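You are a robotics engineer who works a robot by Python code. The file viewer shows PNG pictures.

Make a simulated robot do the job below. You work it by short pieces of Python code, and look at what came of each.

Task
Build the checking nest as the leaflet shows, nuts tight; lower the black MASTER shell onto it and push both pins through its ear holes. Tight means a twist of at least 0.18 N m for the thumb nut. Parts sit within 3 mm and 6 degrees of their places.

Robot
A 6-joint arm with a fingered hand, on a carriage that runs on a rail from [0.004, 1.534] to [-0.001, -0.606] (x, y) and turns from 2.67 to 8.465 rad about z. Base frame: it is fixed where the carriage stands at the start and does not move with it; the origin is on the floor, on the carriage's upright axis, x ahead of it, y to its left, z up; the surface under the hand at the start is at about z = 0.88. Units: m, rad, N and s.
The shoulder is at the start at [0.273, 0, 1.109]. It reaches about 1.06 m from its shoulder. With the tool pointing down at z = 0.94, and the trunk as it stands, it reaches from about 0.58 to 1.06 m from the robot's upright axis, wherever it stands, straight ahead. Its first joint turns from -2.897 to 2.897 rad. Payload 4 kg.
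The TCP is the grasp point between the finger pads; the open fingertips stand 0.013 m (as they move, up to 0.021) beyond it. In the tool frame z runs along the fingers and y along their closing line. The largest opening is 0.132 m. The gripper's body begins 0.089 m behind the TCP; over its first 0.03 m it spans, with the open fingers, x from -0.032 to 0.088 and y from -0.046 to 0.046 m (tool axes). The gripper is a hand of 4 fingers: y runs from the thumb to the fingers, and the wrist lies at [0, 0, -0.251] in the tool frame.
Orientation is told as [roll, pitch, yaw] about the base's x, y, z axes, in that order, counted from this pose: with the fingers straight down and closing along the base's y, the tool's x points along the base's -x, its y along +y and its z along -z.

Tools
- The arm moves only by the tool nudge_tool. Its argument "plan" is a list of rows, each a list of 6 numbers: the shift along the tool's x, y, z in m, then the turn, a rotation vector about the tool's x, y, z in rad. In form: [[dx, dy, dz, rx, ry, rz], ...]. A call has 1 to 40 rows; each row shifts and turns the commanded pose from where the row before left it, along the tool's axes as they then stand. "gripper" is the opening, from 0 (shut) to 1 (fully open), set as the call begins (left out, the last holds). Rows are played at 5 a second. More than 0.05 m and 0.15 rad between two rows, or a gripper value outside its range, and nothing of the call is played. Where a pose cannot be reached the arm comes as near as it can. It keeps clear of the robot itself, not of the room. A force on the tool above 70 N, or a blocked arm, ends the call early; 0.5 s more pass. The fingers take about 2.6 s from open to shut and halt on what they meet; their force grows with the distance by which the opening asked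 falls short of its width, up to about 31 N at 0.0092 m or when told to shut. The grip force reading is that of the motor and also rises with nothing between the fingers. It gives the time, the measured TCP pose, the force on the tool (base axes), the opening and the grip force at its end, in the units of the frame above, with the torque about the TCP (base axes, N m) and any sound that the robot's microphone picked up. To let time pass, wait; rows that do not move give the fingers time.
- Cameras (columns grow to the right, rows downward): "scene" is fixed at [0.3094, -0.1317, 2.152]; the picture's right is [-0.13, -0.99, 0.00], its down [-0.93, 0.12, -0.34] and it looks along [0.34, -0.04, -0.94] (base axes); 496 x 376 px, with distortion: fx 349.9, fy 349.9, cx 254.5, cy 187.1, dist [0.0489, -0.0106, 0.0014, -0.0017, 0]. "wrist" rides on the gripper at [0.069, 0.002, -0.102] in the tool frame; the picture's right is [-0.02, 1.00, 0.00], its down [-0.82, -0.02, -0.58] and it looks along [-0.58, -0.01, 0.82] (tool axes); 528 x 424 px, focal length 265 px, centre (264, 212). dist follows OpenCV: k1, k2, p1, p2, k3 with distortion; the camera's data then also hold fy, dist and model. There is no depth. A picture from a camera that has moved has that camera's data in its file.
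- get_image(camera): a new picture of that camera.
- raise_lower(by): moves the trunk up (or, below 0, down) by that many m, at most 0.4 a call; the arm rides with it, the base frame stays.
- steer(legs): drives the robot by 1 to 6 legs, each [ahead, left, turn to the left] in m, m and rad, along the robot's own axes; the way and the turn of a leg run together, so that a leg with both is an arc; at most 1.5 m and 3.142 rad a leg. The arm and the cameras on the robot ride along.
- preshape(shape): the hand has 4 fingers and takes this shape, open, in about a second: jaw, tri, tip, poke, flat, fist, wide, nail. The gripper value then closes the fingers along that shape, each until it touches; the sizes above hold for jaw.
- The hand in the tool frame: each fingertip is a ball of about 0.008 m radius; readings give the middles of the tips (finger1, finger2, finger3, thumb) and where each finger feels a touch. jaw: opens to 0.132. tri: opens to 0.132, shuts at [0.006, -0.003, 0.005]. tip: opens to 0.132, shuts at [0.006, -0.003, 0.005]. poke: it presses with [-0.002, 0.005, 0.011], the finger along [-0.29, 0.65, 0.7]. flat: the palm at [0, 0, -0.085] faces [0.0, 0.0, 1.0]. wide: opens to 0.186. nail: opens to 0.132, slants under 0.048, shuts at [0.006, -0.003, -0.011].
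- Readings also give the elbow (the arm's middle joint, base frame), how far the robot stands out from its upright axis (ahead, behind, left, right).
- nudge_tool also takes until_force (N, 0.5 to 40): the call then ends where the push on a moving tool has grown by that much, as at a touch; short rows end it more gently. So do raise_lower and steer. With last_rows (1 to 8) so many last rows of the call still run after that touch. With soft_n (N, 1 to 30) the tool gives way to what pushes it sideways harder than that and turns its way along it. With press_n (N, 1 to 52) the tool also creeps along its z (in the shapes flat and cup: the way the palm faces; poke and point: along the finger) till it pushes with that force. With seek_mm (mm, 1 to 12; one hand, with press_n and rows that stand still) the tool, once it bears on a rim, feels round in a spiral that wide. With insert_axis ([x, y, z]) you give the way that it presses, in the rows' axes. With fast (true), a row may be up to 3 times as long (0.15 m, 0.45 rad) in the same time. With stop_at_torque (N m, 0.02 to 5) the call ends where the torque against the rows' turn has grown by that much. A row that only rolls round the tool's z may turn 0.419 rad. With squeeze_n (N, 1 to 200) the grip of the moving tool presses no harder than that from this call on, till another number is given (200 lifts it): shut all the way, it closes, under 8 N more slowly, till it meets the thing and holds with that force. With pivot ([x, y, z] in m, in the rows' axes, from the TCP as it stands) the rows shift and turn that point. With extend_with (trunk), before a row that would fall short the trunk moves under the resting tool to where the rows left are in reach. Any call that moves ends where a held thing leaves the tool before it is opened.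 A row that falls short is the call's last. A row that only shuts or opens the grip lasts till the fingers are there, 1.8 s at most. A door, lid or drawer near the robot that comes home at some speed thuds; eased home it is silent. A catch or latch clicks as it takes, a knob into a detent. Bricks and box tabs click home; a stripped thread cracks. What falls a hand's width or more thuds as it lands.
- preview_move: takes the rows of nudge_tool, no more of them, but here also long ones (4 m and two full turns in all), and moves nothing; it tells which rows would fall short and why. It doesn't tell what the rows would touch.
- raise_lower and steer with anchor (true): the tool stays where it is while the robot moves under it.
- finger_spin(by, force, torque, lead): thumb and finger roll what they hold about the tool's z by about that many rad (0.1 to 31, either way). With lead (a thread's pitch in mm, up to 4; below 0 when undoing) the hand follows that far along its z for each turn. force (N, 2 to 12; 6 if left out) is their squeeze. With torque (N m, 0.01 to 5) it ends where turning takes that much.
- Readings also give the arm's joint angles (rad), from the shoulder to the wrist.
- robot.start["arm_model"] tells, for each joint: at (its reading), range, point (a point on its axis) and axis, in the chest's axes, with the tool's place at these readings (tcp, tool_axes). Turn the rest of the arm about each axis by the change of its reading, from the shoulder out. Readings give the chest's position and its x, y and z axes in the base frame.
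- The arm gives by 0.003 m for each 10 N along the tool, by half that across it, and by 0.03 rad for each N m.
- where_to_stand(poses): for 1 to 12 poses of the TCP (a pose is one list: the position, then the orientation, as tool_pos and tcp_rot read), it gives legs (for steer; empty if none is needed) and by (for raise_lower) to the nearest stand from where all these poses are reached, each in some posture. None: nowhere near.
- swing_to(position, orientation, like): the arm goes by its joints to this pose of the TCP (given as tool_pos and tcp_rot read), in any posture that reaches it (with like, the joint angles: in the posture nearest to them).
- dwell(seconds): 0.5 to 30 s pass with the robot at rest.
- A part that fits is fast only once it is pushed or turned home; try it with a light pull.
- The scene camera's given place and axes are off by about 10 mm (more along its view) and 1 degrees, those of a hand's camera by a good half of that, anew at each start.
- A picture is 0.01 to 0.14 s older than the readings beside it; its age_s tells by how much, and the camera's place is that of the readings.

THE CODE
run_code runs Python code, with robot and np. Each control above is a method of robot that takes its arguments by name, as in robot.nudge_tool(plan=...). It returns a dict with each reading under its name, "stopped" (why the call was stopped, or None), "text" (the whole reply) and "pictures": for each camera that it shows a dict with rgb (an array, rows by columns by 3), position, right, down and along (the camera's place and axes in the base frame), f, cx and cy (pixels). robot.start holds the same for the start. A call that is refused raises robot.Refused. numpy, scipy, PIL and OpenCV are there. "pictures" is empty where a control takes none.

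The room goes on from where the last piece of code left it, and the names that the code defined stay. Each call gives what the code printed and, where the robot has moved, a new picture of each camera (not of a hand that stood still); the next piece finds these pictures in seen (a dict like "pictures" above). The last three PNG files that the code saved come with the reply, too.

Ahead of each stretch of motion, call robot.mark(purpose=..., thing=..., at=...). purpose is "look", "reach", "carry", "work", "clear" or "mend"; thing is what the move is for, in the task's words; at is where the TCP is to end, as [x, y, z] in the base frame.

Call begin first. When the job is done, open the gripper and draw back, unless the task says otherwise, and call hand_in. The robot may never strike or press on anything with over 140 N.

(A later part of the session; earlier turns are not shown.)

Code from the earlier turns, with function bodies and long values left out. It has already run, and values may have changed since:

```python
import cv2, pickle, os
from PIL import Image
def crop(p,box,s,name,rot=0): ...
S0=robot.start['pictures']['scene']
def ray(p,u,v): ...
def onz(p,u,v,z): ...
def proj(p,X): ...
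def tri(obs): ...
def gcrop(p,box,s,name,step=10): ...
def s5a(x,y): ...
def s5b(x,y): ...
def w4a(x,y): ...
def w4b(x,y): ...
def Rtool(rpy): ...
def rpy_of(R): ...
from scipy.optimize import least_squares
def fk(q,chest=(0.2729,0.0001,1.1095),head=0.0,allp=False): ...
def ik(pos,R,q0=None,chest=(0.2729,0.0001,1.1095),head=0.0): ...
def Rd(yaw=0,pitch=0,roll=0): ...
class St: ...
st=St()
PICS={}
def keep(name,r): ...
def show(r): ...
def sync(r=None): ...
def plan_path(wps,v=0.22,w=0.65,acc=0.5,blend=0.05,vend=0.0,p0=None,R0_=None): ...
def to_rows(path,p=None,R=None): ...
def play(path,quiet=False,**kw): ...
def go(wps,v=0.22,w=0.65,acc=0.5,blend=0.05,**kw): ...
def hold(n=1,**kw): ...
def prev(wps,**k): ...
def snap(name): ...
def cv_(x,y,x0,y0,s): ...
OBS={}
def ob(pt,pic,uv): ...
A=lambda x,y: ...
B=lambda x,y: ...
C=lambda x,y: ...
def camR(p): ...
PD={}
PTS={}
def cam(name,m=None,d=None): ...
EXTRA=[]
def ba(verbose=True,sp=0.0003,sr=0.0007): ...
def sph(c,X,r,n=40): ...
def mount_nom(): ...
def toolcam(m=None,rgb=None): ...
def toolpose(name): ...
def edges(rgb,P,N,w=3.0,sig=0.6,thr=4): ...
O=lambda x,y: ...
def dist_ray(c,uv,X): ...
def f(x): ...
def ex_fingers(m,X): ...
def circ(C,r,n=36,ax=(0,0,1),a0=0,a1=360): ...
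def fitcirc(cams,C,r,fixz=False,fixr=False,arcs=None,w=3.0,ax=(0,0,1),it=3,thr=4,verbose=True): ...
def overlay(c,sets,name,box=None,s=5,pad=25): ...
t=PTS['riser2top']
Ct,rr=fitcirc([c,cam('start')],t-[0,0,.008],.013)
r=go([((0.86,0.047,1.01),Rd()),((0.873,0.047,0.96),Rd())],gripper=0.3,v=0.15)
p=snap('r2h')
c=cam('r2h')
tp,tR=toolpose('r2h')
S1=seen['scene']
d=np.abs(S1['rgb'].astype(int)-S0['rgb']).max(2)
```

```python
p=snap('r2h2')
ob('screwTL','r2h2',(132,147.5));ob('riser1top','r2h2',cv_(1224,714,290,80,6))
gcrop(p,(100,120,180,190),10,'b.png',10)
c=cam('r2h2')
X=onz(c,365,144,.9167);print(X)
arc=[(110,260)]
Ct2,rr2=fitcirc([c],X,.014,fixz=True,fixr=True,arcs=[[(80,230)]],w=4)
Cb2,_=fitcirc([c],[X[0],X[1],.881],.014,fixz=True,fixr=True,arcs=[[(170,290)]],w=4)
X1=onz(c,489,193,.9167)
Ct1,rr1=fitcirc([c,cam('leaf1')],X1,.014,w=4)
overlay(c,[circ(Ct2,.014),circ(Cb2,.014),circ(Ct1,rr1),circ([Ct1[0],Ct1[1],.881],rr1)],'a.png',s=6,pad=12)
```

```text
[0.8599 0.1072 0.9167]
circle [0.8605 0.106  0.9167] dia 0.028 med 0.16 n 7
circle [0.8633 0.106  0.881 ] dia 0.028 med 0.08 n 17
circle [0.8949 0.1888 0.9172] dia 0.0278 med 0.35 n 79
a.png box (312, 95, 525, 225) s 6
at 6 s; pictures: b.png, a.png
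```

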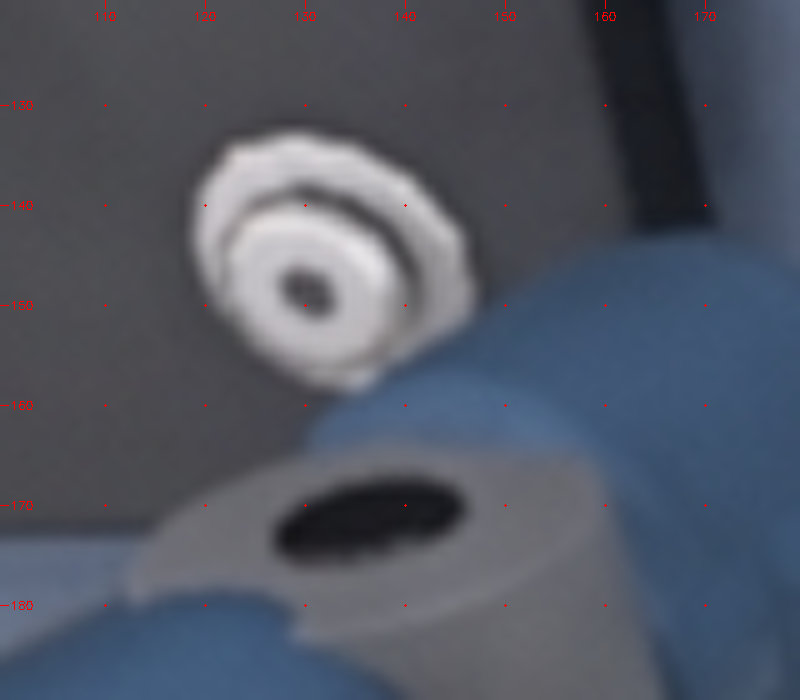

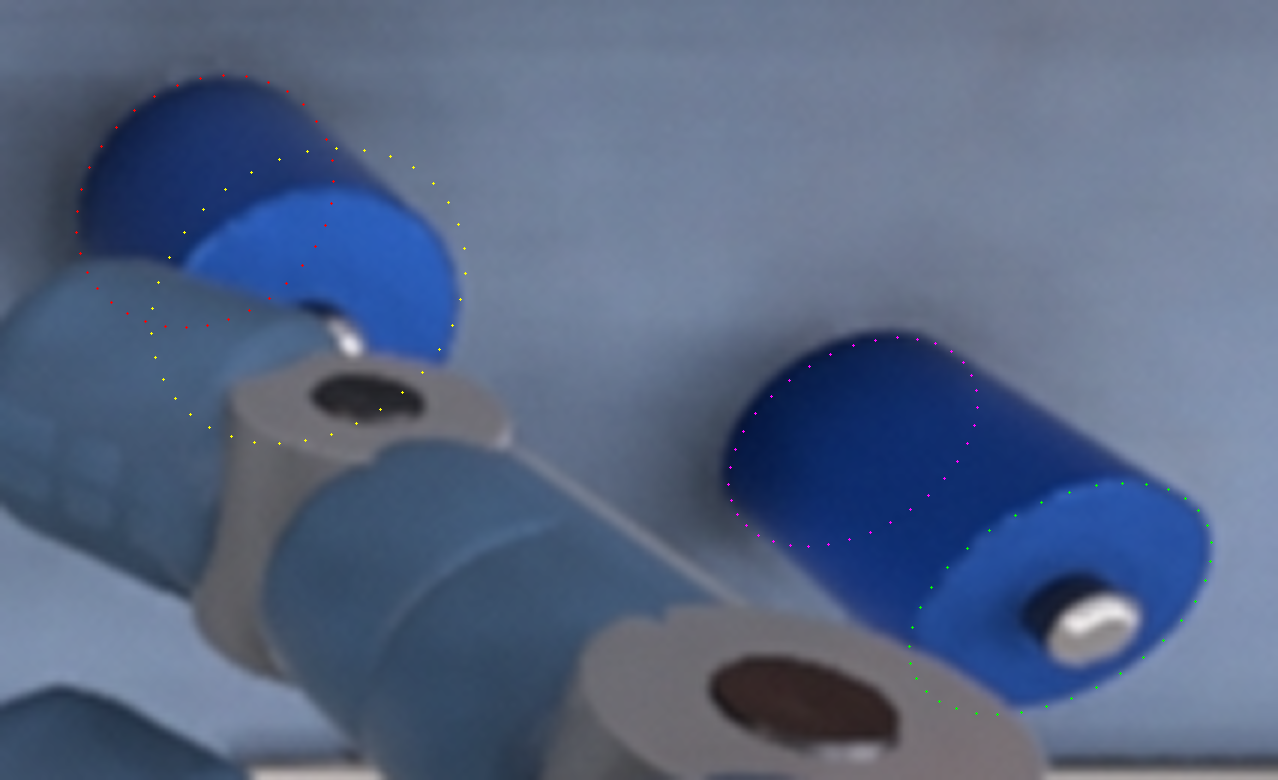

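```python
ob('screwTL','r2h2',(129.8,148.2));OBS['screwTL'].pop('r2h',None);OBS['riser1top']['r2h2']=OBS['riser1top']['r2h2']
ba(False);c=cam('r2h2')
Ct2,_=fitcirc([c],[.8635,.106,.9167],.014,fixz=True,fixr=True,arcs=[[(80,230)]],w=3)
robot.mark(purpose='reach',thing='blue riser',at=[float(Ct2[0]),float(Ct2[1]),0.908])
r=go([((Ct2[0]+.001,Ct2[1],0.95),Rd())],v=0.15)
p=snap('r2h3');c=cam('r2h3');tp,tR=toolpose('r2h3');print(tp,rpy_of(tR),r['fingertips'])
Ct3,rr3=fitcirc([c],Ct2,.014,fixz=True)
overlay(c,[circ(Ct3,rr3),circ([Ct3[0],Ct3[1],.881],rr3)],'a.png',s=6,pad=45)
```

```text
circle [0.8636 0.1063 0.9167] dia 0.028 med 0.12 n 20
t 7.5 pos [0.8631, 0.1045, 0.9486] rot [-0.001, 0.0, -0.001] F [0.0, -0.6, -0.1] T [-0.02, 0.02, -0.01] w 0.0381 gf 0.0 stop None
    joints allow a turn about the tool's z of: [4.363, -1.571]
[0.8626 0.1061 0.9494] [-0.0019  0.0017 -0.0013] [[0.0179, 0.0274, 0.0051], [-0.0178, 0.0274, 0.0049], [-0.0182, -0.0268, 0.0046], [0.0175, -0.0277, 0.0048]]
circle [0.8562 0.1295 0.9167] dia -0.0181 med 0.33 n 15
a.png box (235, 79, 362, 223) s 6
at 7 s; pictures: scene, wrist, a.png
```

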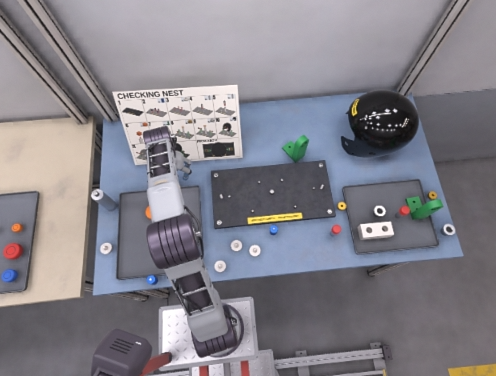

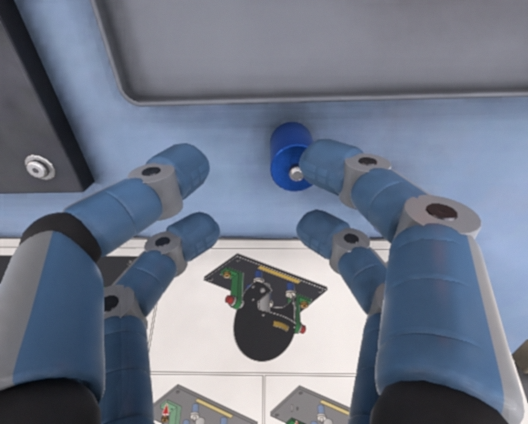

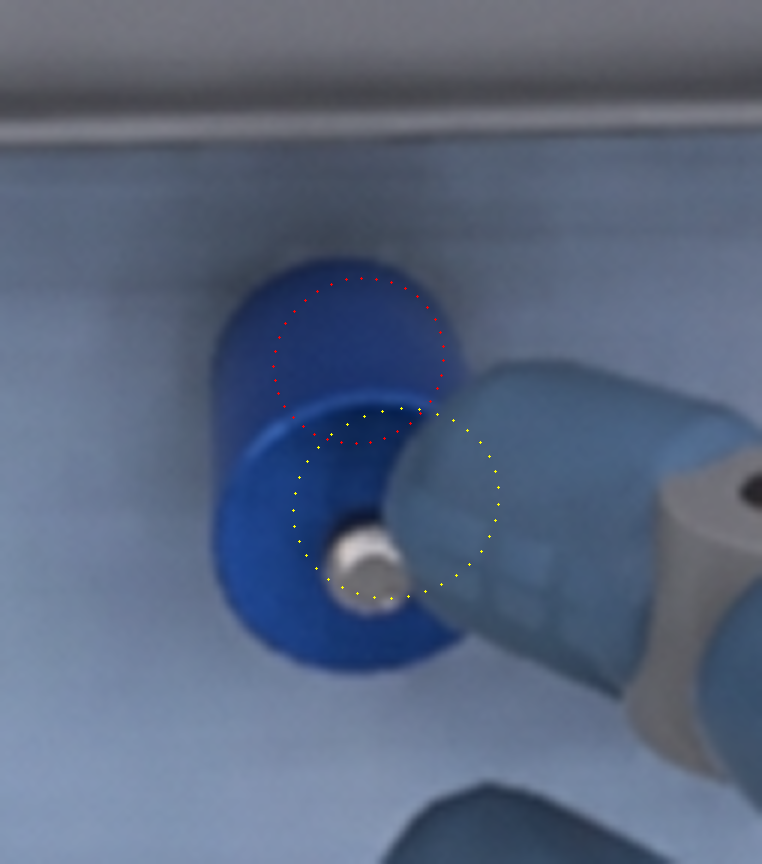

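```python
X=onz(c,*cv_(358,531,235,79,6),.9167);print(X)
Ct3,rr3=fitcirc([c],X,.014,fixz=True,fixr=True,arcs=[[(170,380)]])
robot.mark(purpose='reach',thing='blue riser',at=[float(Ct3[0]),float(Ct3[1]),0.908])
r=go([((Ct3[0]+.0015,Ct3[1],0.945),Rd())],v=0.15)
p=snap('r2h4');c=cam('r2h4');tp,tR=toolpose('r2h4');print(tp,rpy_of(tR))
Ct4,rr4=fitcirc([c],Ct3,.014,fixz=True)
overlay(c,[circ(Ct4,rr4),circ([Ct4[0],Ct4[1],.881],rr4)],'a.png',s=6,pad=45)
```

```text
[0.8584 0.1263 0.9167]
circle [0.8592 0.1272 0.9167] dia 0.028 med 0.06 n 27
t 8.4 pos [0.8601, 0.1273, 0.945] rot [-0.001, 0.002, 0.001] F [-0.4, -0.4, 0.7] T [-0.01, -0.01, -0.02] w 0.0382 gf 0.1 stop None
    joints allow a turn about the tool's z of: [4.363, -1.571]
[0.8585 0.128  0.9435] [-0.0021  0.0026 -0.0006]
circle [0.8581 0.1274 0.9167] dia 0.0274 med 0.1 n 45
a.png box (184, 86, 326, 246) s 6
at 8 s; pictures: scene, wrist, a.png
```

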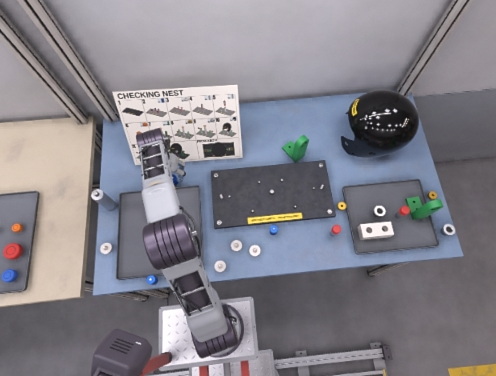

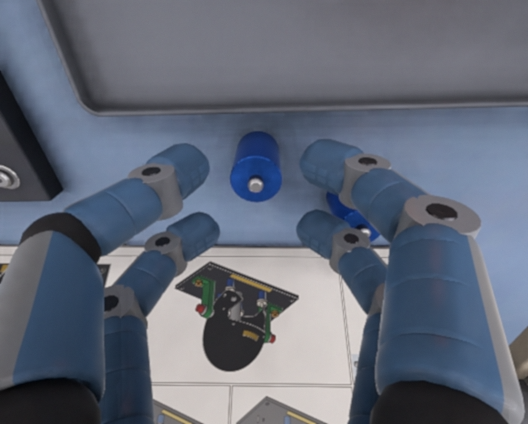

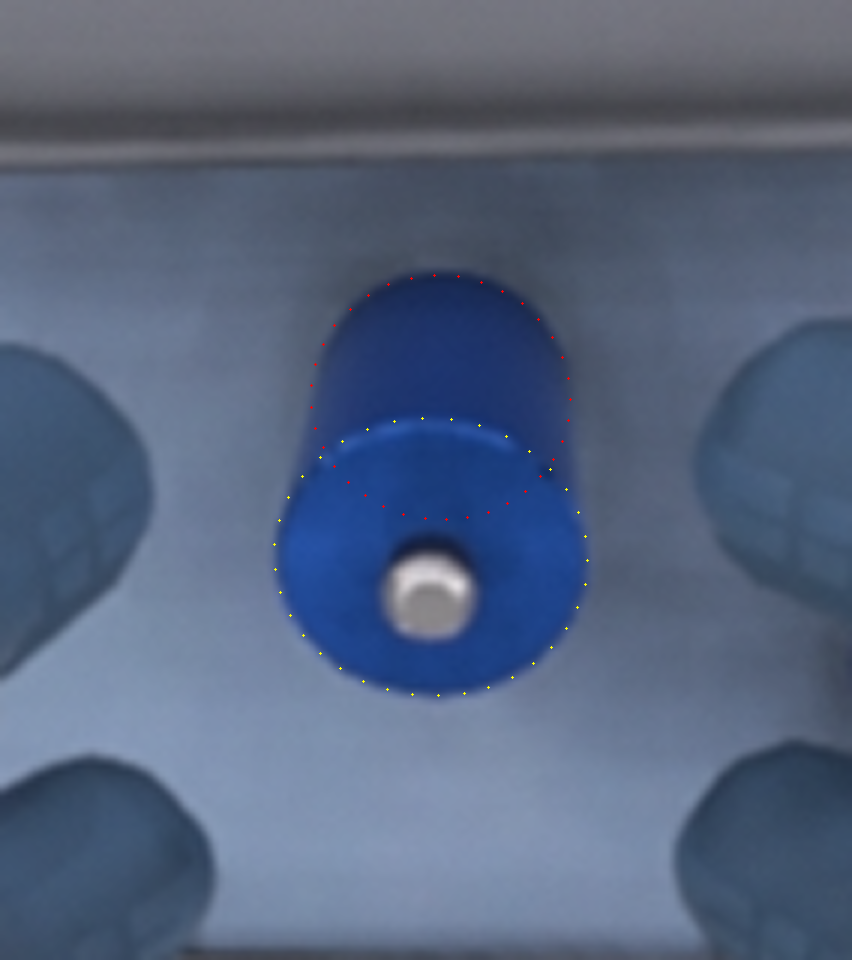

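```python
G=np.array([0.8585+.0015,0.1272-.0005,0.909])
r=go([((G[0],G[1],0.932),Rd(0.25)),(G,Rd(0.3))],v=0.1,w=0.7,blend=0.02)
p=snap('r2g0');tp,tR=toolpose('r2g0');print(tp,rpy_of(tR))
r=hold(1,gripper=0.0);print(r['fingertips'])
p=snap('r2g1');tp,tR=toolpose('r2g1');print(tp,rpy_of(tR))
Image.fromarray(np.hstack([overlay(cam(n),[circ(Ct4,.014)],None,box=(170,110,350,290),s=4) for n in('r2g0','r2g1')])).save('a.png')
```

```text
t 9.5 pos [0.8587, 0.1272, 0.91] rot [0.001, 0.002, 0.3] F [1.5, 1.1, 3.9] T [0.05, 0.12, -0.03] w 0.0385 gf 0.1 stop None
    touch: [[0.022, 0.0271, 0.0141], -, -, -]
    joints allow a turn about the tool's z of: [4.538, -1.222]
[0.8595 0.1287 0.9097] [0.0002 0.0049 0.2994]
t 11.4 pos [0.8592, 0.1282, 0.9091] rot [-0.001, 0.002, 0.298] F [-0.1, 0.2, 0.5] T [-0.01, -0.03, 0.0] w 0.0 gf 31.3 stop None
    mean force: [0.05, 0.58, 2.27]
    touch: [-, [-0.0164, 0.0013, 0.0047], [-0.0166, -0.0012, 0.0052], -]
    joints allow a turn about the tool's z of: [4.538, -1.222]
[[0.0178, 0.0071, 0.0051], [-0.018, 0.0056, 0.0046], [-0.0179, -0.0067, 0.0049], [0.0185, -0.0038, 0.0048]]
[0.8579 0.1278 0.9073] [-0.0012  0.0024  0.2984]
at 11 s; pictures: scene, wrist, a.png
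```

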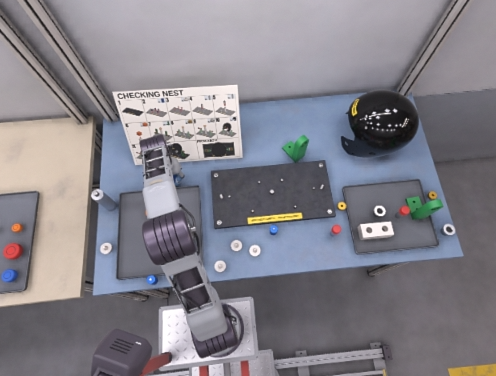

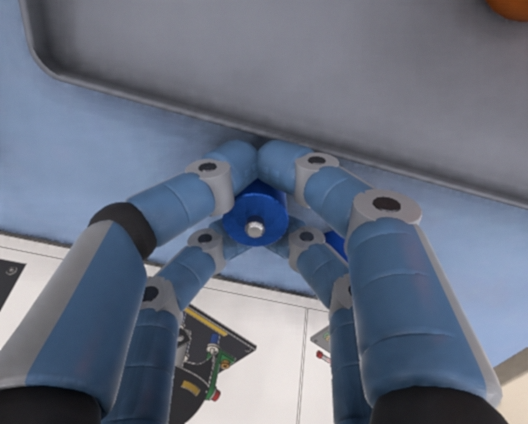

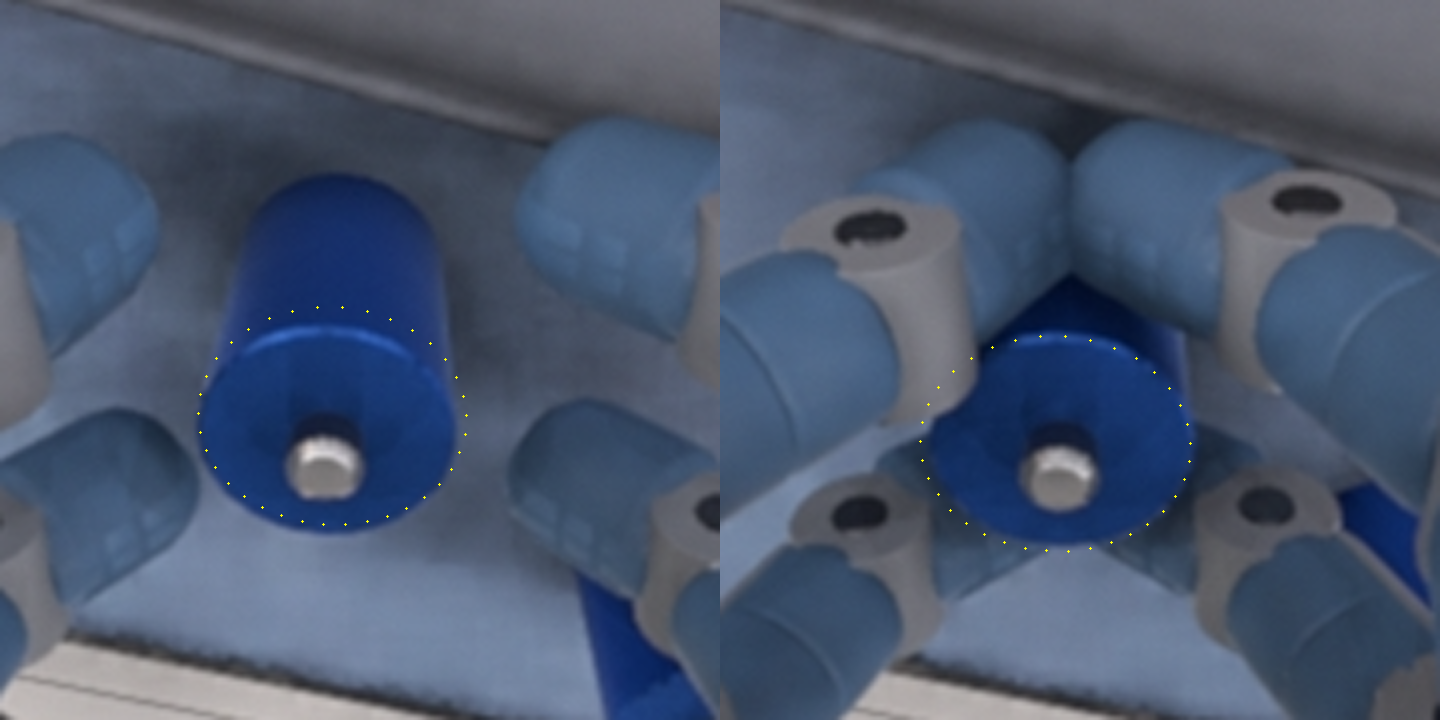

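```python
def tcam(name): return toolcam(rgb=PICS[name]['rgb'])
c=tcam('r2g1');X=onz(c,*cv_(335,442,170,110,4),-0.0087);print(X)
Ch,rh=fitcirc([c],X,.0138,fixr=True)
robot.mark(purpose='carry',thing='blue riser',at=[0.814,-0.1935,0.922])
r=go([((st.cp[0],st.cp[1],0.93),Rd(0.3))],v=0.08)
p=snap('r2l');c=tcam('r2l');print(r['fingertips'])
Ch,rh=fitcirc([c],Ch,.0138,fixr=True)
overlay(c,[circ(Ch,rh)],'a.png',box=(170,110,350,290),s=5)
```

```text
[ 0.0007 -0.0005 -0.0087]
circle [ 0.0005  0.0003 -0.0093] dia 0.0276 med 0.2 n 41
t 12.4 pos [0.858, 0.1279, 0.9309] rot [-0.001, 0.002, 0.298] F [-0.3, -0.5, -1.3] T [0.01, 0.0, 0.02] w 0.0 gf 31.0 stop None
    joints allow a turn about the tool's z of: [4.538, -1.222]
[[0.0178, 0.0071, 0.0051], [-0.0181, 0.0037, 0.0038], [-0.0175, -0.0051, 0.0043], [0.019, -0.0029, 0.0035]]
circle [ 0.0014 -0.0011 -0.0101] dia 0.0276 med 0.26 n 38
a.png box (170, 110, 350, 290) s 5
at 12 s; pictures: scene, wrist, a.png
```

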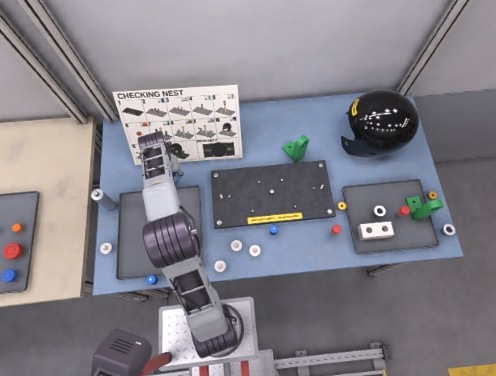

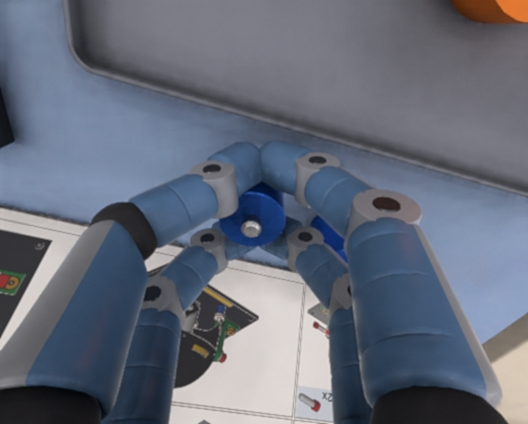

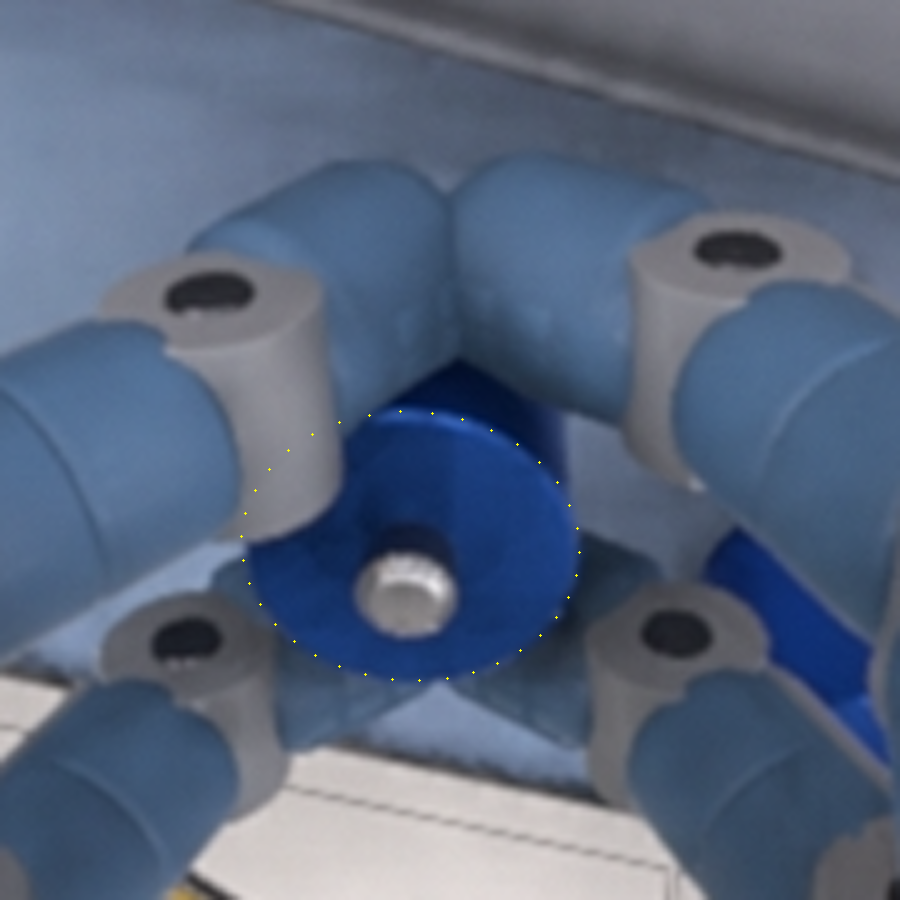

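```python
r=go([((0.855,0.115,0.975),Rd(0.25)),((0.835,-0.17,0.975),Rd(0))],v=0.22,blend=0.04)
p=snap('c1');print(r['fingertips'])
c=cam('c1')
for k in('pegBackL','pegFrontL','dowelL','studL','screwTL'): print(k,proj(c,PTS[k]))
gcrop(c,(0,0,270,170),5,'a.png',20);gcrop(c,(180,0,528,260),4,'b.png',20)
```

```text
t 14.9 pos [0.8357, -0.1679, 0.9742] rot [0.003, 0.0, 0.001] F [-0.2, -0.3, -0.8] T [0.01, -0.06, -0.01] w 0.0 gf 31.7 stop None
    joints allow a turn about the tool's z of: [4.887, -1.047]
[[0.0178, 0.0071, 0.0051], [-0.0181, 0.0037, 0.0038], [-0.0175, -0.0051, 0.0043], [0.019, -0.0029, 0.0035]]
pegBackL [[214.0944 115.8949]]
pegFrontL [[ 268.9573 -192.2086]]
dowelL [[426.2372  23.1874]]
studL [[509.3469  21.7225]]
screwTL [[440.5752 178.7554]]
at 15 s; pictures: scene, wrist, a.png, b.png
```

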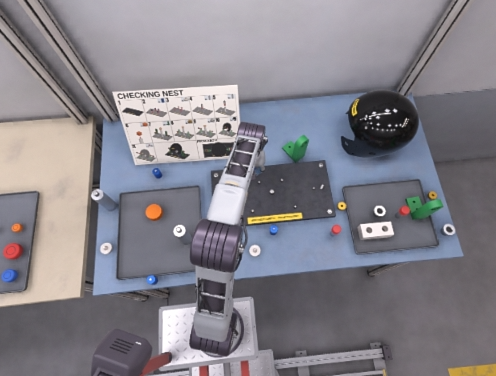

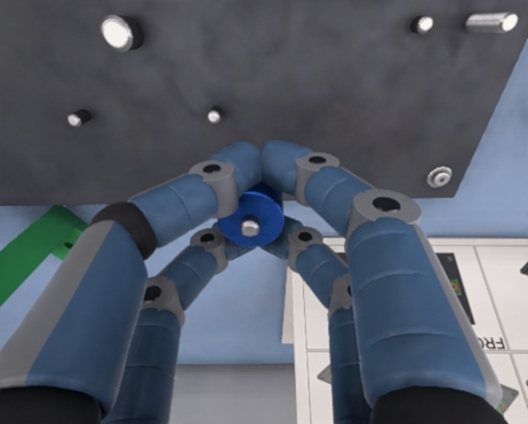

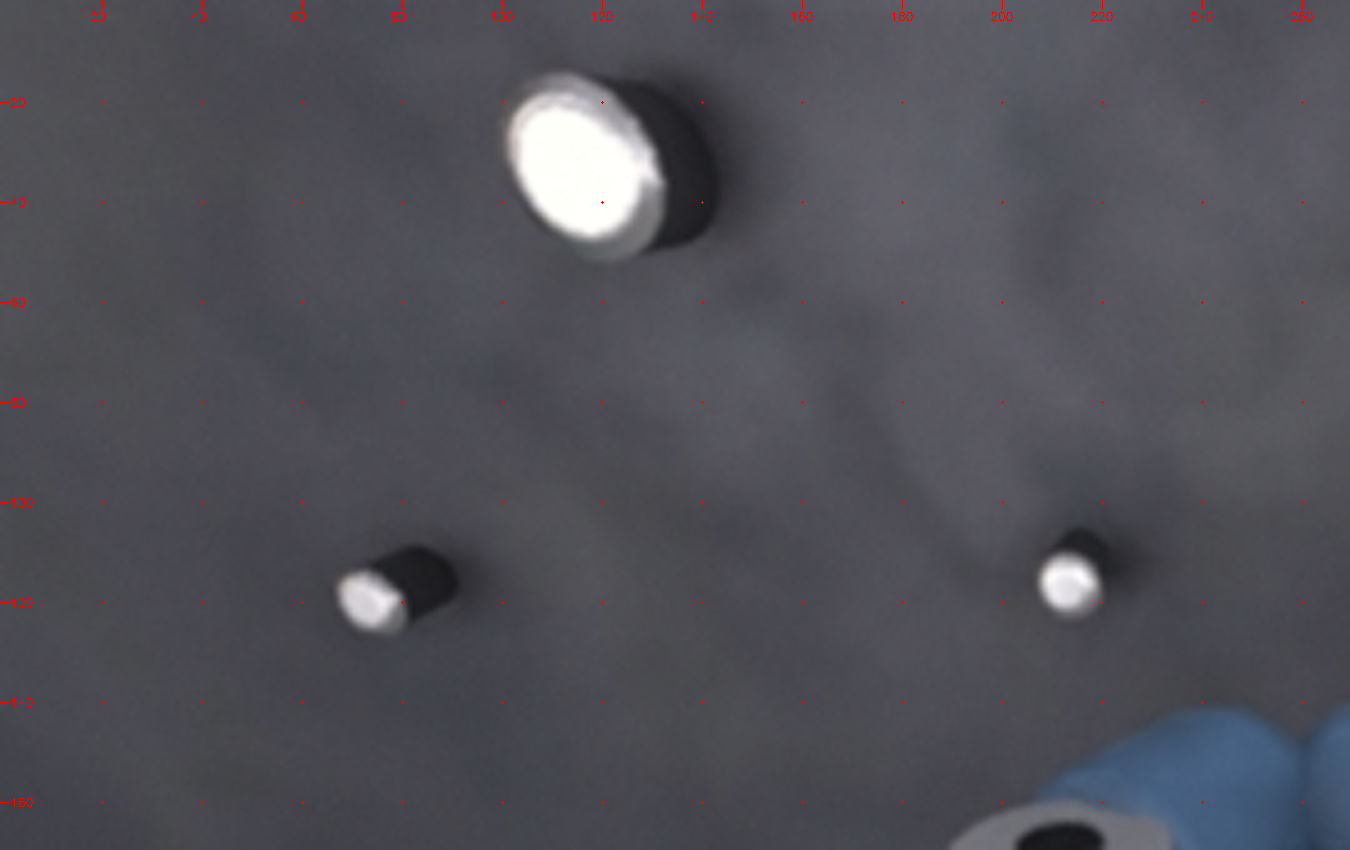

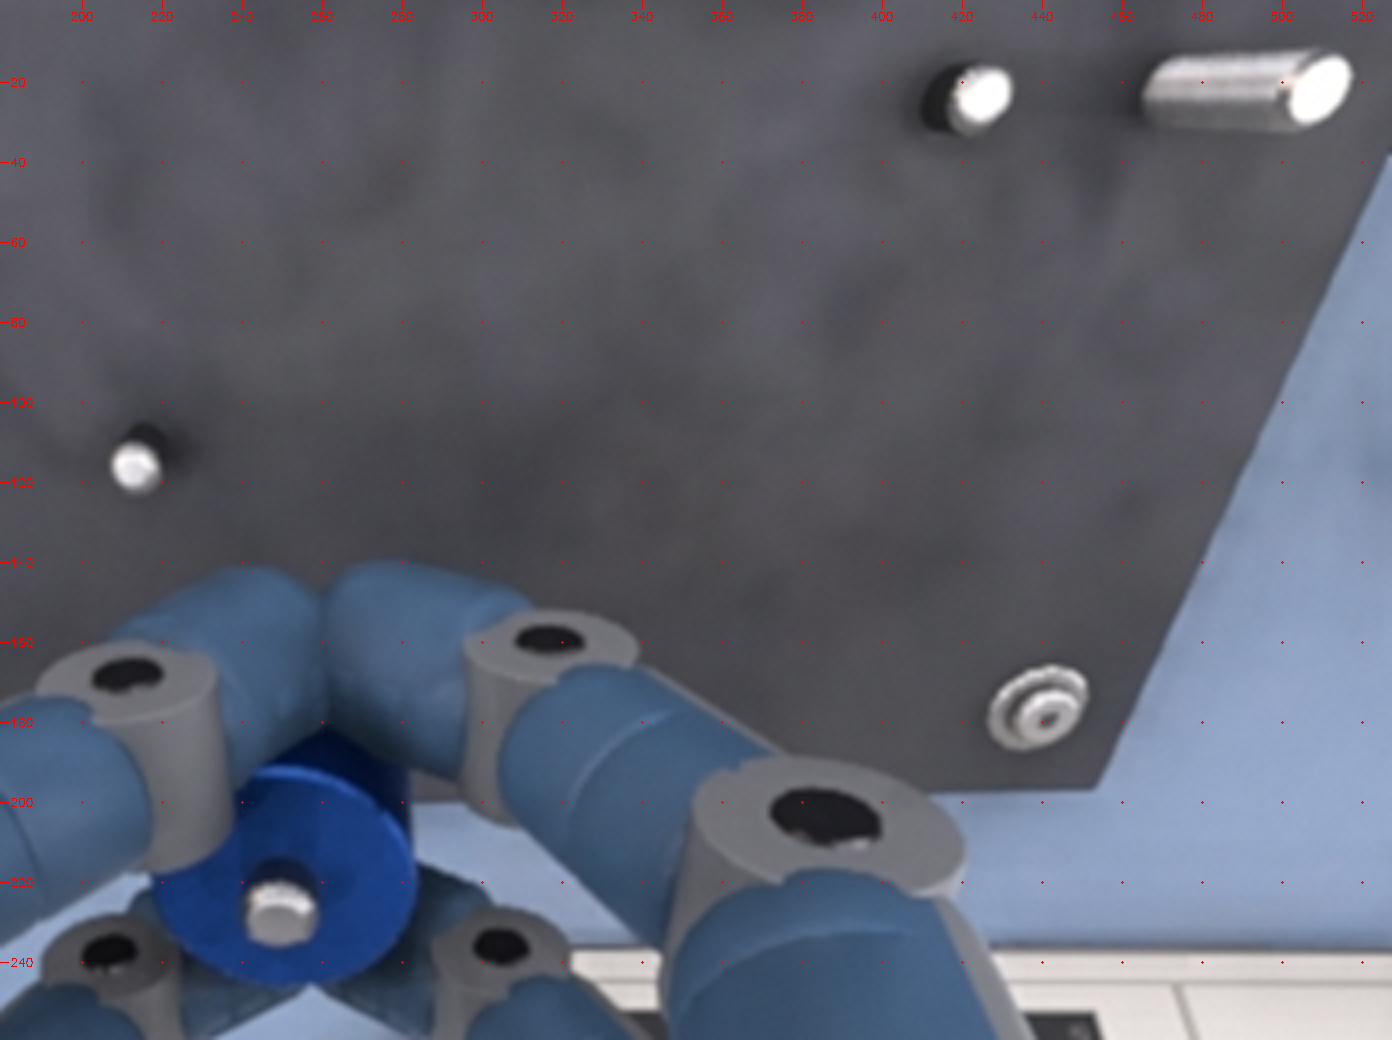

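```python
A=lambda x,y:cv_(x,y,0,0,5);B=lambda x,y:cv_(x,y,180,0,4)
for k,xy in dict(pegBackL=(1069,583),pegBackR=(370,601),centre=(579,165)).items(): ob(k,'c1',A(*xy))
for k,xy in dict(dowelL=(983,95),studL=(1320,90),screwTL=(1049,720),cornerTL=(1097,788)).items(): ob(k,'c1',B(*xy))
ba()
ims=[]
for n in ('r2g0','r2g1','r2l','c1'):
    c=tcam(n);X=onz(c,253,221,-0.009)
    C1,_=fitcirc([c],X,.0138,fixr=True,arcs=[[(-30,120),(120,250)]],w=4,verbose=False)
    X=onz(c,252,228,C1[2]-0.006)
    C2,r2=fitcirc([c],[X[0],X[1],C1[2]-0.006],.0038,fixz=True,w=4,verbose=False)
    print(n,C1,C2,r2,C2-C1)
    ims.append(overlay(c,[circ(C1,.0138),circ(C2,r2,18)],None,box=(210,170,300,260),s=5))
Image.fromarray(np.hstack(ims)).save('a.png')
```

```text
mount [-0.0012 -0.0066  0.0044  0.0043 -0.0015  0.0054] sd [0.0018 0.0018 0.0021 0.0004 0.0015 0.0015] rms 0.1576917918185601
screwTL [ 0.8659 -0.0335  0.8965] 5 0.67
screwBL [ 0.6741 -0.0324  0.9   ] 2 0.02
centre [ 0.7692 -0.238   0.9074] 2 0.03
pegBackL [ 0.8128 -0.1943  0.9053] 4 0.23
pegBackR [ 0.8128 -0.2818  0.9033] 2 0.07
pegFrontL [ 0.7029 -0.1587  0.9044] 3 0.19
dowelL [ 0.7704 -0.0782  0.9012] 4 0.33
studL [ 0.7709 -0.0483  0.9191] 4 0.41
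riser1top [0.8934 0.1875 0.9227] 3 0.22
riser2top [0.8719 0.0465 0.922 ] 3 0.22
pad2 [ 0.5837 -0.0843  0.9128] 2 0.03
pad3 [ 0.559  -0.1447  0.9161] 2 0.14
pad4 [ 0.5199 -0.0235  0.9109] 2 0.1
leafBR [ 0.9323 -0.1434  0.8821] 3 0.37
cornerTL [ 0.8845 -0.0149  0.8917] 4 0.4
label1 [ 0.6572 -0.1343  0.8972] 2 0.28
label2 [ 0.6814 -0.1357  0.8948] 2 0.13
r2g0 [-0.0004 -0.0014 -0.0063] [-0.0001 -0.0014 -0.0123] 0.003924346627493284 [ 0.0003  0.     -0.006 ]
r2g1 [ 0.0006  0.0004 -0.0094] [ 0.0011  0.0002 -0.0154] 0.0038914293868872233 [ 0.0005 -0.0002 -0.006 ]
r2l [ 0.0018 -0.001  -0.0106] [ 0.0024 -0.0011 -0.0166] 0.0039058596970007104 [ 0.0006 -0.0001 -0.006 ]
c1 [ 0.0018 -0.0015 -0.0107] [ 0.0027 -0.0016 -0.0167] 0.003755376868011945 [ 0.0009 -0.0001 -0.006 ]
at 15 s; pictures: a.png
```

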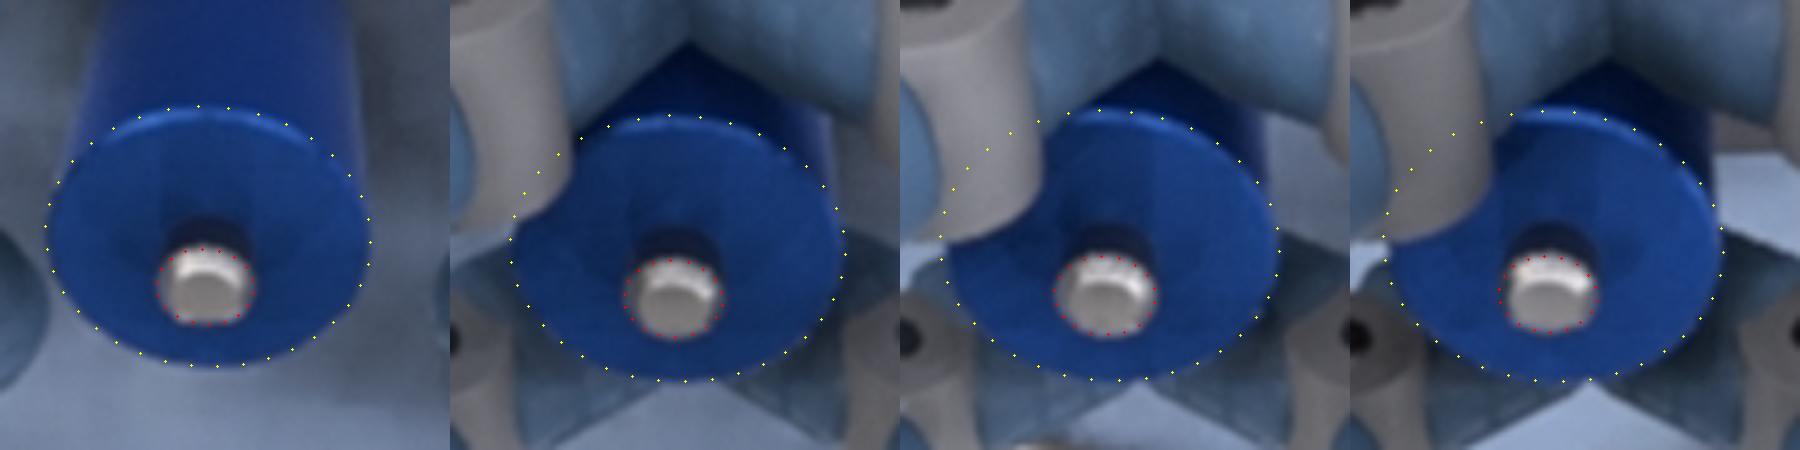

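```python
def cur():
    snap('tmp');return toolpose('tmp')
def down_to(xy,z,step=0.003,f=5,R=None,**kw):
    R=st.cR if R is None else R
    n=max(1,int(np.ceil(abs(st.cp[2]-z)/step)));p0=st.cp.copy();path=[]
    for k in range(1,n+1):
        a=min(1,k/min(2,n));path.append((np.array([p0[0]+(xy[0]-p0[0])*a,p0[1]+(xy[1]-p0[1])*a,p0[2]+(z-p0[2])*k/n]),R))
    return play(path,until_force=f,**kw)
tgt=np.array([0.8124,-0.1934])
r=go([((tgt[0]+.001,tgt[1],0.955),Rd()),((tgt[0]+.001,tgt[1],0.938),Rd())],v=0.12,blend=0.015)
p=snap('c2');tp,tR=toolpose('c2');print(tp,rpy_of(tR),st.cp)
c=cam('c2')
overlay(c,[np.array([PTS[k] for k in('centre','pegBackR','dowelL','studL','screwTL')])],'a.png',box=(0,0,528,260),s=3)
```

```text
t 16.0 pos [0.8121, -0.1934, 0.9379] rot [0.003, -0.002, 0.001] F [-0.1, 0.0, -0.4] T [0.03, 0.0, 0.0] w 0.0 gf 31.0 stop None
    joints allow a turn about the tool's z of: [4.887, -1.047]
[ 0.8126 -0.1933  0.9374] [0.0014 0.0014 0.001 ] [ 0.8134 -0.1934  0.938 ]
a.png box (0, 0, 528, 260) s 3
at 16 s; pictures: scene, wrist, a.png
```

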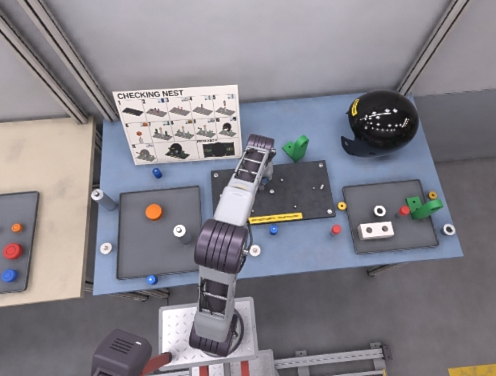

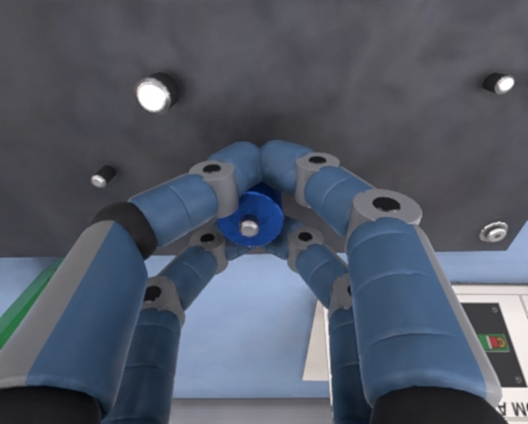

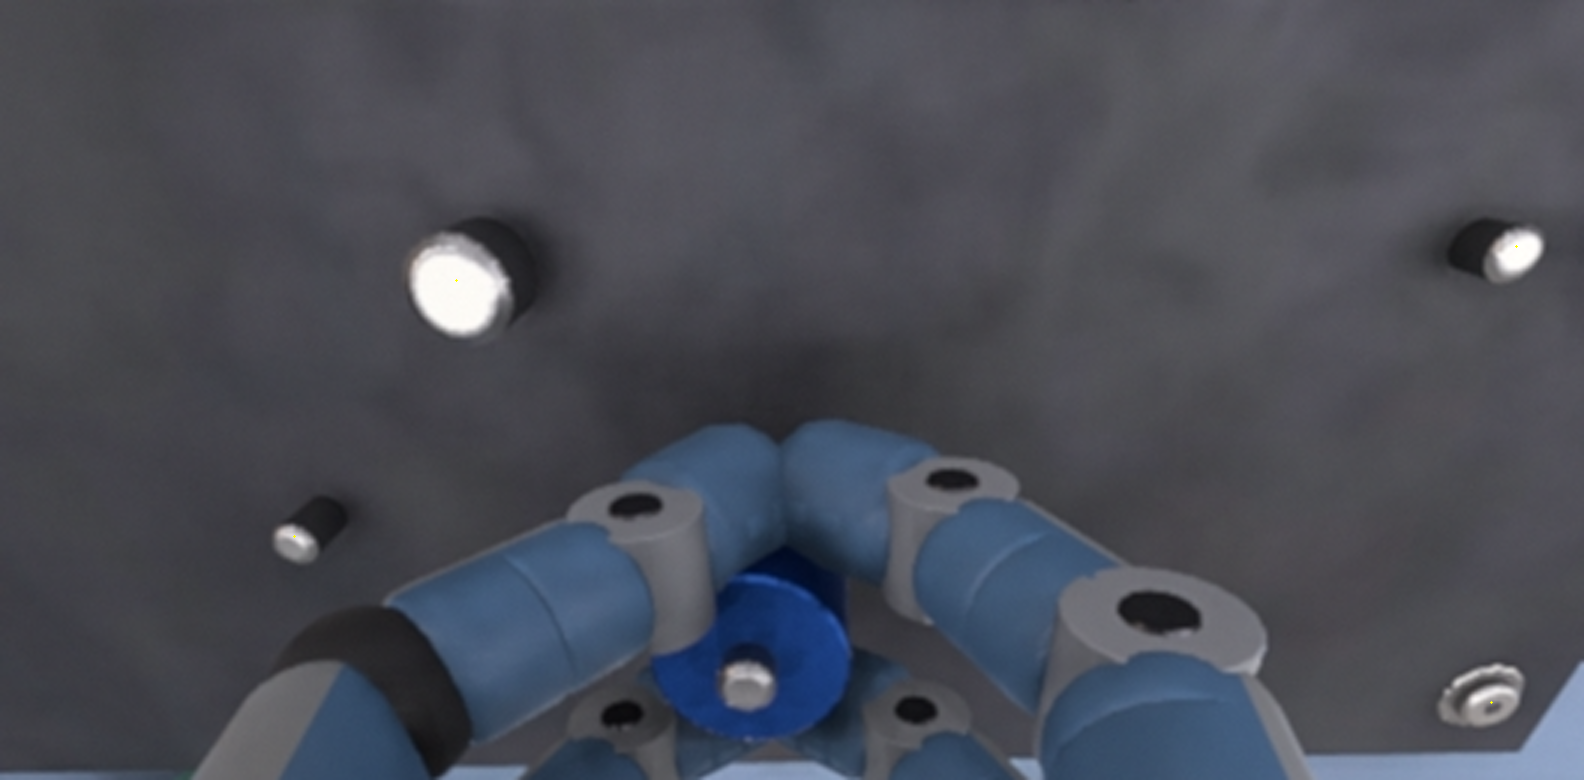

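```python
A=lambda x,y:cv_(x,y,0,0,3)
for k,xy in dict(centre=(456,291),pegBackR=(295,544),dowelL=(1518,252),screwTL=(1492,707),cornerTL=(1521,750)).items(): ob(k,'c2',A(*xy))
ba(True,sp=0.0005,sr=0.0015);print(PD['c2'])
tp,tR=toolpose('c2');print('peg in tool',tR.T@(PTS['pegBackL']-tp))
c=tcam('c2');X=onz(c,251,219,-0.0105)
C1,_=fitcirc([c],X,.0138,fixr=True,arcs=[[(-30,120),(120,250)]],w=4)
```

```text
mount [-0.0016 -0.0075  0.0019  0.0045 -0.0015  0.0054] sd [0.0025 0.0023 0.0026 0.0005 0.0015 0.0015] rms 0.1463050964691882
screwTL [ 0.8661 -0.0336  0.8965] 6 0.58
screwBL [ 0.6747 -0.0328  0.8995] 2 0.02
centre [ 0.7698 -0.2377  0.9089] 3 0.22
pegBackL [ 0.8132 -0.1943  0.9059] 4 0.13
pegBackR [ 0.8132 -0.2813  0.9046] 3 0.06
pegFrontL [ 0.7032 -0.1589  0.905 ] 3 0.1
dowelL [ 0.7706 -0.0784  0.9015] 5 0.34
studL [ 0.771  -0.0485  0.9193] 4 0.32
riser1top [0.8933 0.1876 0.9224] 3 0.09
riser2top [0.8719 0.0465 0.922 ] 3 0.15
pad2 [ 0.5843 -0.0851  0.9117] 2 0.03
pad3 [ 0.5596 -0.1457  0.9153] 2 0.2
pad4 [ 0.5204 -0.0244  0.9059] 2 0.07
leafBR [ 0.9325 -0.1433  0.8826] 3 0.37
cornerTL [ 0.8845 -0.0149  0.8918] 5 0.44
label1 [ 0.6581 -0.135   0.8965] 2 0.25
label2 [ 0.6823 -0.1363  0.8943] 2 0.17
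[ 0.0002  0.0002 -0.0011 -0.0004 -0.     -0.0003]
peg in tool [-0.001  -0.001   0.0312]
circle [ 0.0022 -0.0017 -0.011 ] dia 0.0276 med 0.32 n 31
at 16 s; pictures: none, as the robot has not moved
```

```python
robot.mark(purpose='work',thing='blue riser',at=[0.813,-0.1935,0.919])
r=down_to(st.cp[:2]+[.0003,0],0.916,step=0.002,f=6)
p=snap('c3');tp,tR=toolpose('c3');print(tp,r['fingertips'])
c=tcam('c3');C1,_=fitcirc([c],C1,.0138,fixr=True,arcs=[[(-30,120),(120,250)]],w=4);print(tp+tR@C1)
```

```text
t 18.8 pos [0.814, -0.1928, 0.9222] rot [0.001, 0.0, 0.001] F [0.3, 0.4, 2.0] T [0.03, 0.03, 0.01] w 0.0 gf 30.7 stop stopped in row 11: the force on the tool changed by as much as was asked; the commanded pose now lies on the row's line, as far along as the tool got
    joints allow a turn about the tool's z of: [4.887, -1.047]
    stopped in row 11: the force on the tool changed by as much as was asked; the commanded pose now lies on the row's line, as far along as the tool got
[ 0.8142 -0.194   0.922 ] [[0.0178, 0.0071, 0.0051], [-0.0181, 0.0037, 0.0038], [-0.0175, -0.0051, 0.0043], [0.019, -0.0029, 0.0035]]
circle [ 0.0013 -0.0017 -0.0115] dia 0.0276 med 0.21 n 35
[ 0.8129 -0.1957  0.9335]
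at 19 s; pictures: scene, wrist
```

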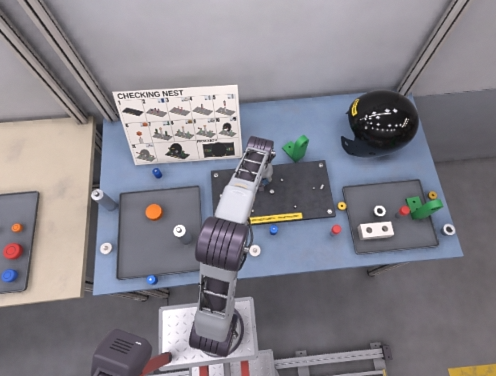

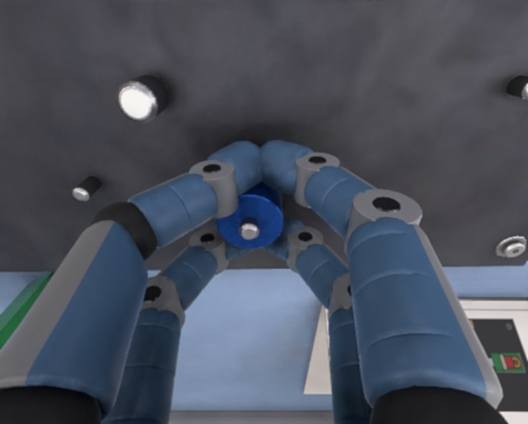

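```python
r=hold(8,press_n=22)
p=snap('c4');tp,tR=toolpose('c4');print(tp,r['fingertips'])
c=tcam('c4');C1,_=fitcirc([c],C1,.0138,fixr=True,arcs=[[(-30,120),(120,250)]],w=4);print(tp+tR@C1)
overlay(c,[circ(C1,.0138)],'a.png',box=(170,110,350,290),s=5)
```

```text
t 20.6 pos [0.8136, -0.1927, 0.908] rot [0.001, -0.002, 0.001] F [-2.1, -1.4, 21.9] T [0.07, 0.24, -0.04] w 0.0 gf 31.2 stop None
    mean force: [-1.28, -0.48, 10.13]
    joints allow a turn about the tool's z of: [4.887, -1.047]
[ 0.8138 -0.1935  0.9082] [[0.0178, 0.0071, 0.004], [-0.0181, 0.0037, 0.0038], [-0.0175, -0.0051, 0.0043], [0.0207, -0.0023, 0.0031]]
circle [ 0.0014 -0.0011 -0.0114] dia 0.0276 med 0.12 n 12
[ 0.8125 -0.1946  0.9196]
a.png box (170, 110, 350, 290) s 5
at 21 s; pictures: scene, wrist, a.png
```

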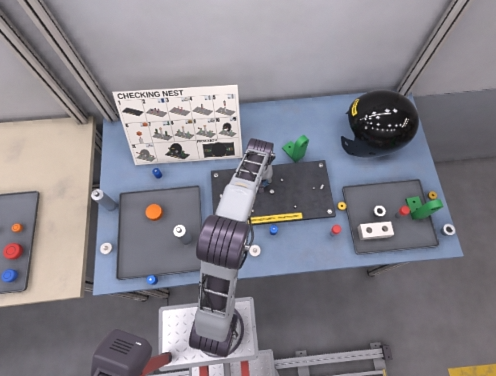

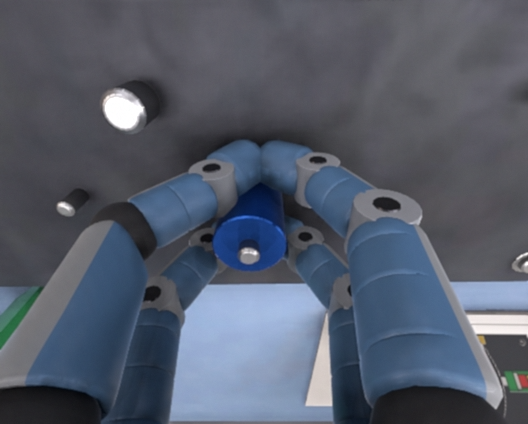

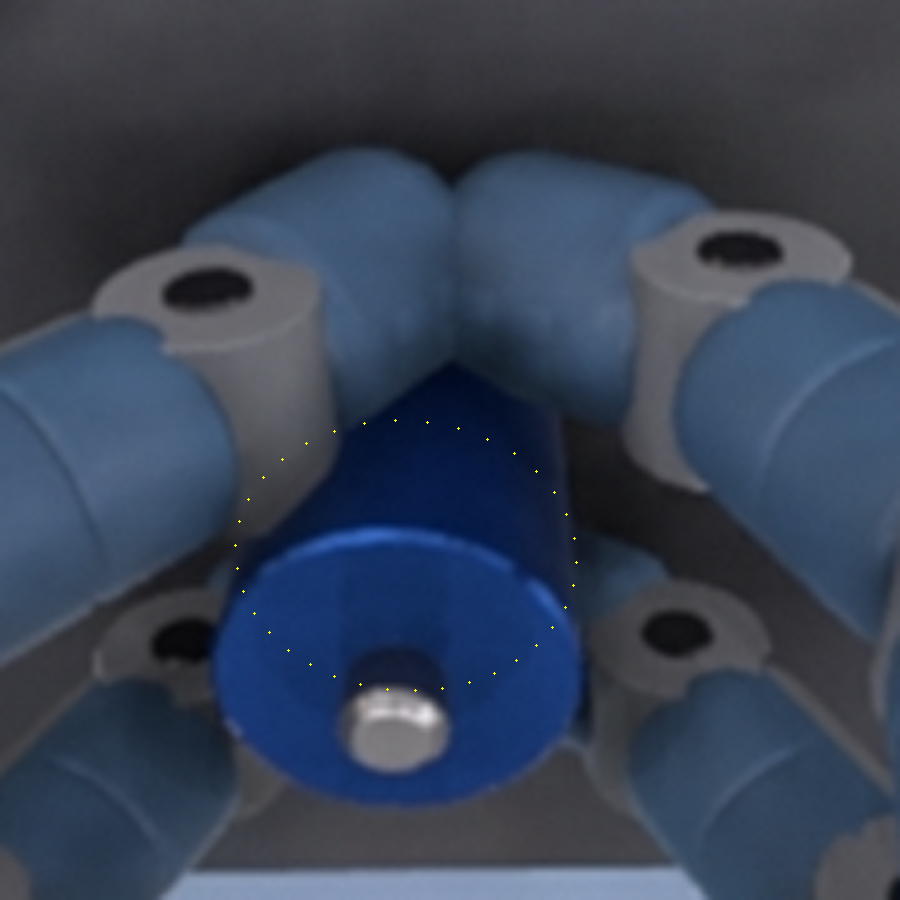

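```python
c=tcam('c4');X=onz(c,*cv_(398,665,170,110,5),-0.023)
C1,_=fitcirc([c],X,.0138,fixr=True,w=4);print(tp+tR@C1)
c=cam('c4')
for k in('centre','pegBackR'): print(k,proj(c,PTS[k]))
Cw,_=fitcirc([c],tp+tR@C1,.0138,fixr=True)
for n in('r2g0','r2g1','r2h4'):
    fitcirc([cam(n)],[.8585,.1275,.9165],.0138,fixr=True,arcs=[[(-30,250)]],w=4)
gcrop(c,(40,60,200,230),6,'a.png',10)
```

```text
circle [ 0.     -0.0013 -0.0233] dia 0.0276 med 0.24 n 46
[ 0.8138 -0.1948  0.9315]
centre [[121.7442 109.8185]]
pegBackR [[ 64.4782 207.8544]]
circle [ 0.8138 -0.1947  0.9315] dia 0.0276 med 0.18 n 47
circle [0.8605 0.1276 0.9157] dia 0.0276 med 0.11 n 36
circle [0.8573 0.1282 0.9166] dia 0.0276 med 0.18 n 34
circle [0.8585 0.1274 0.916 ] dia 0.0276 med 0.07 n 34
at 21 s; pictures: a.png
```

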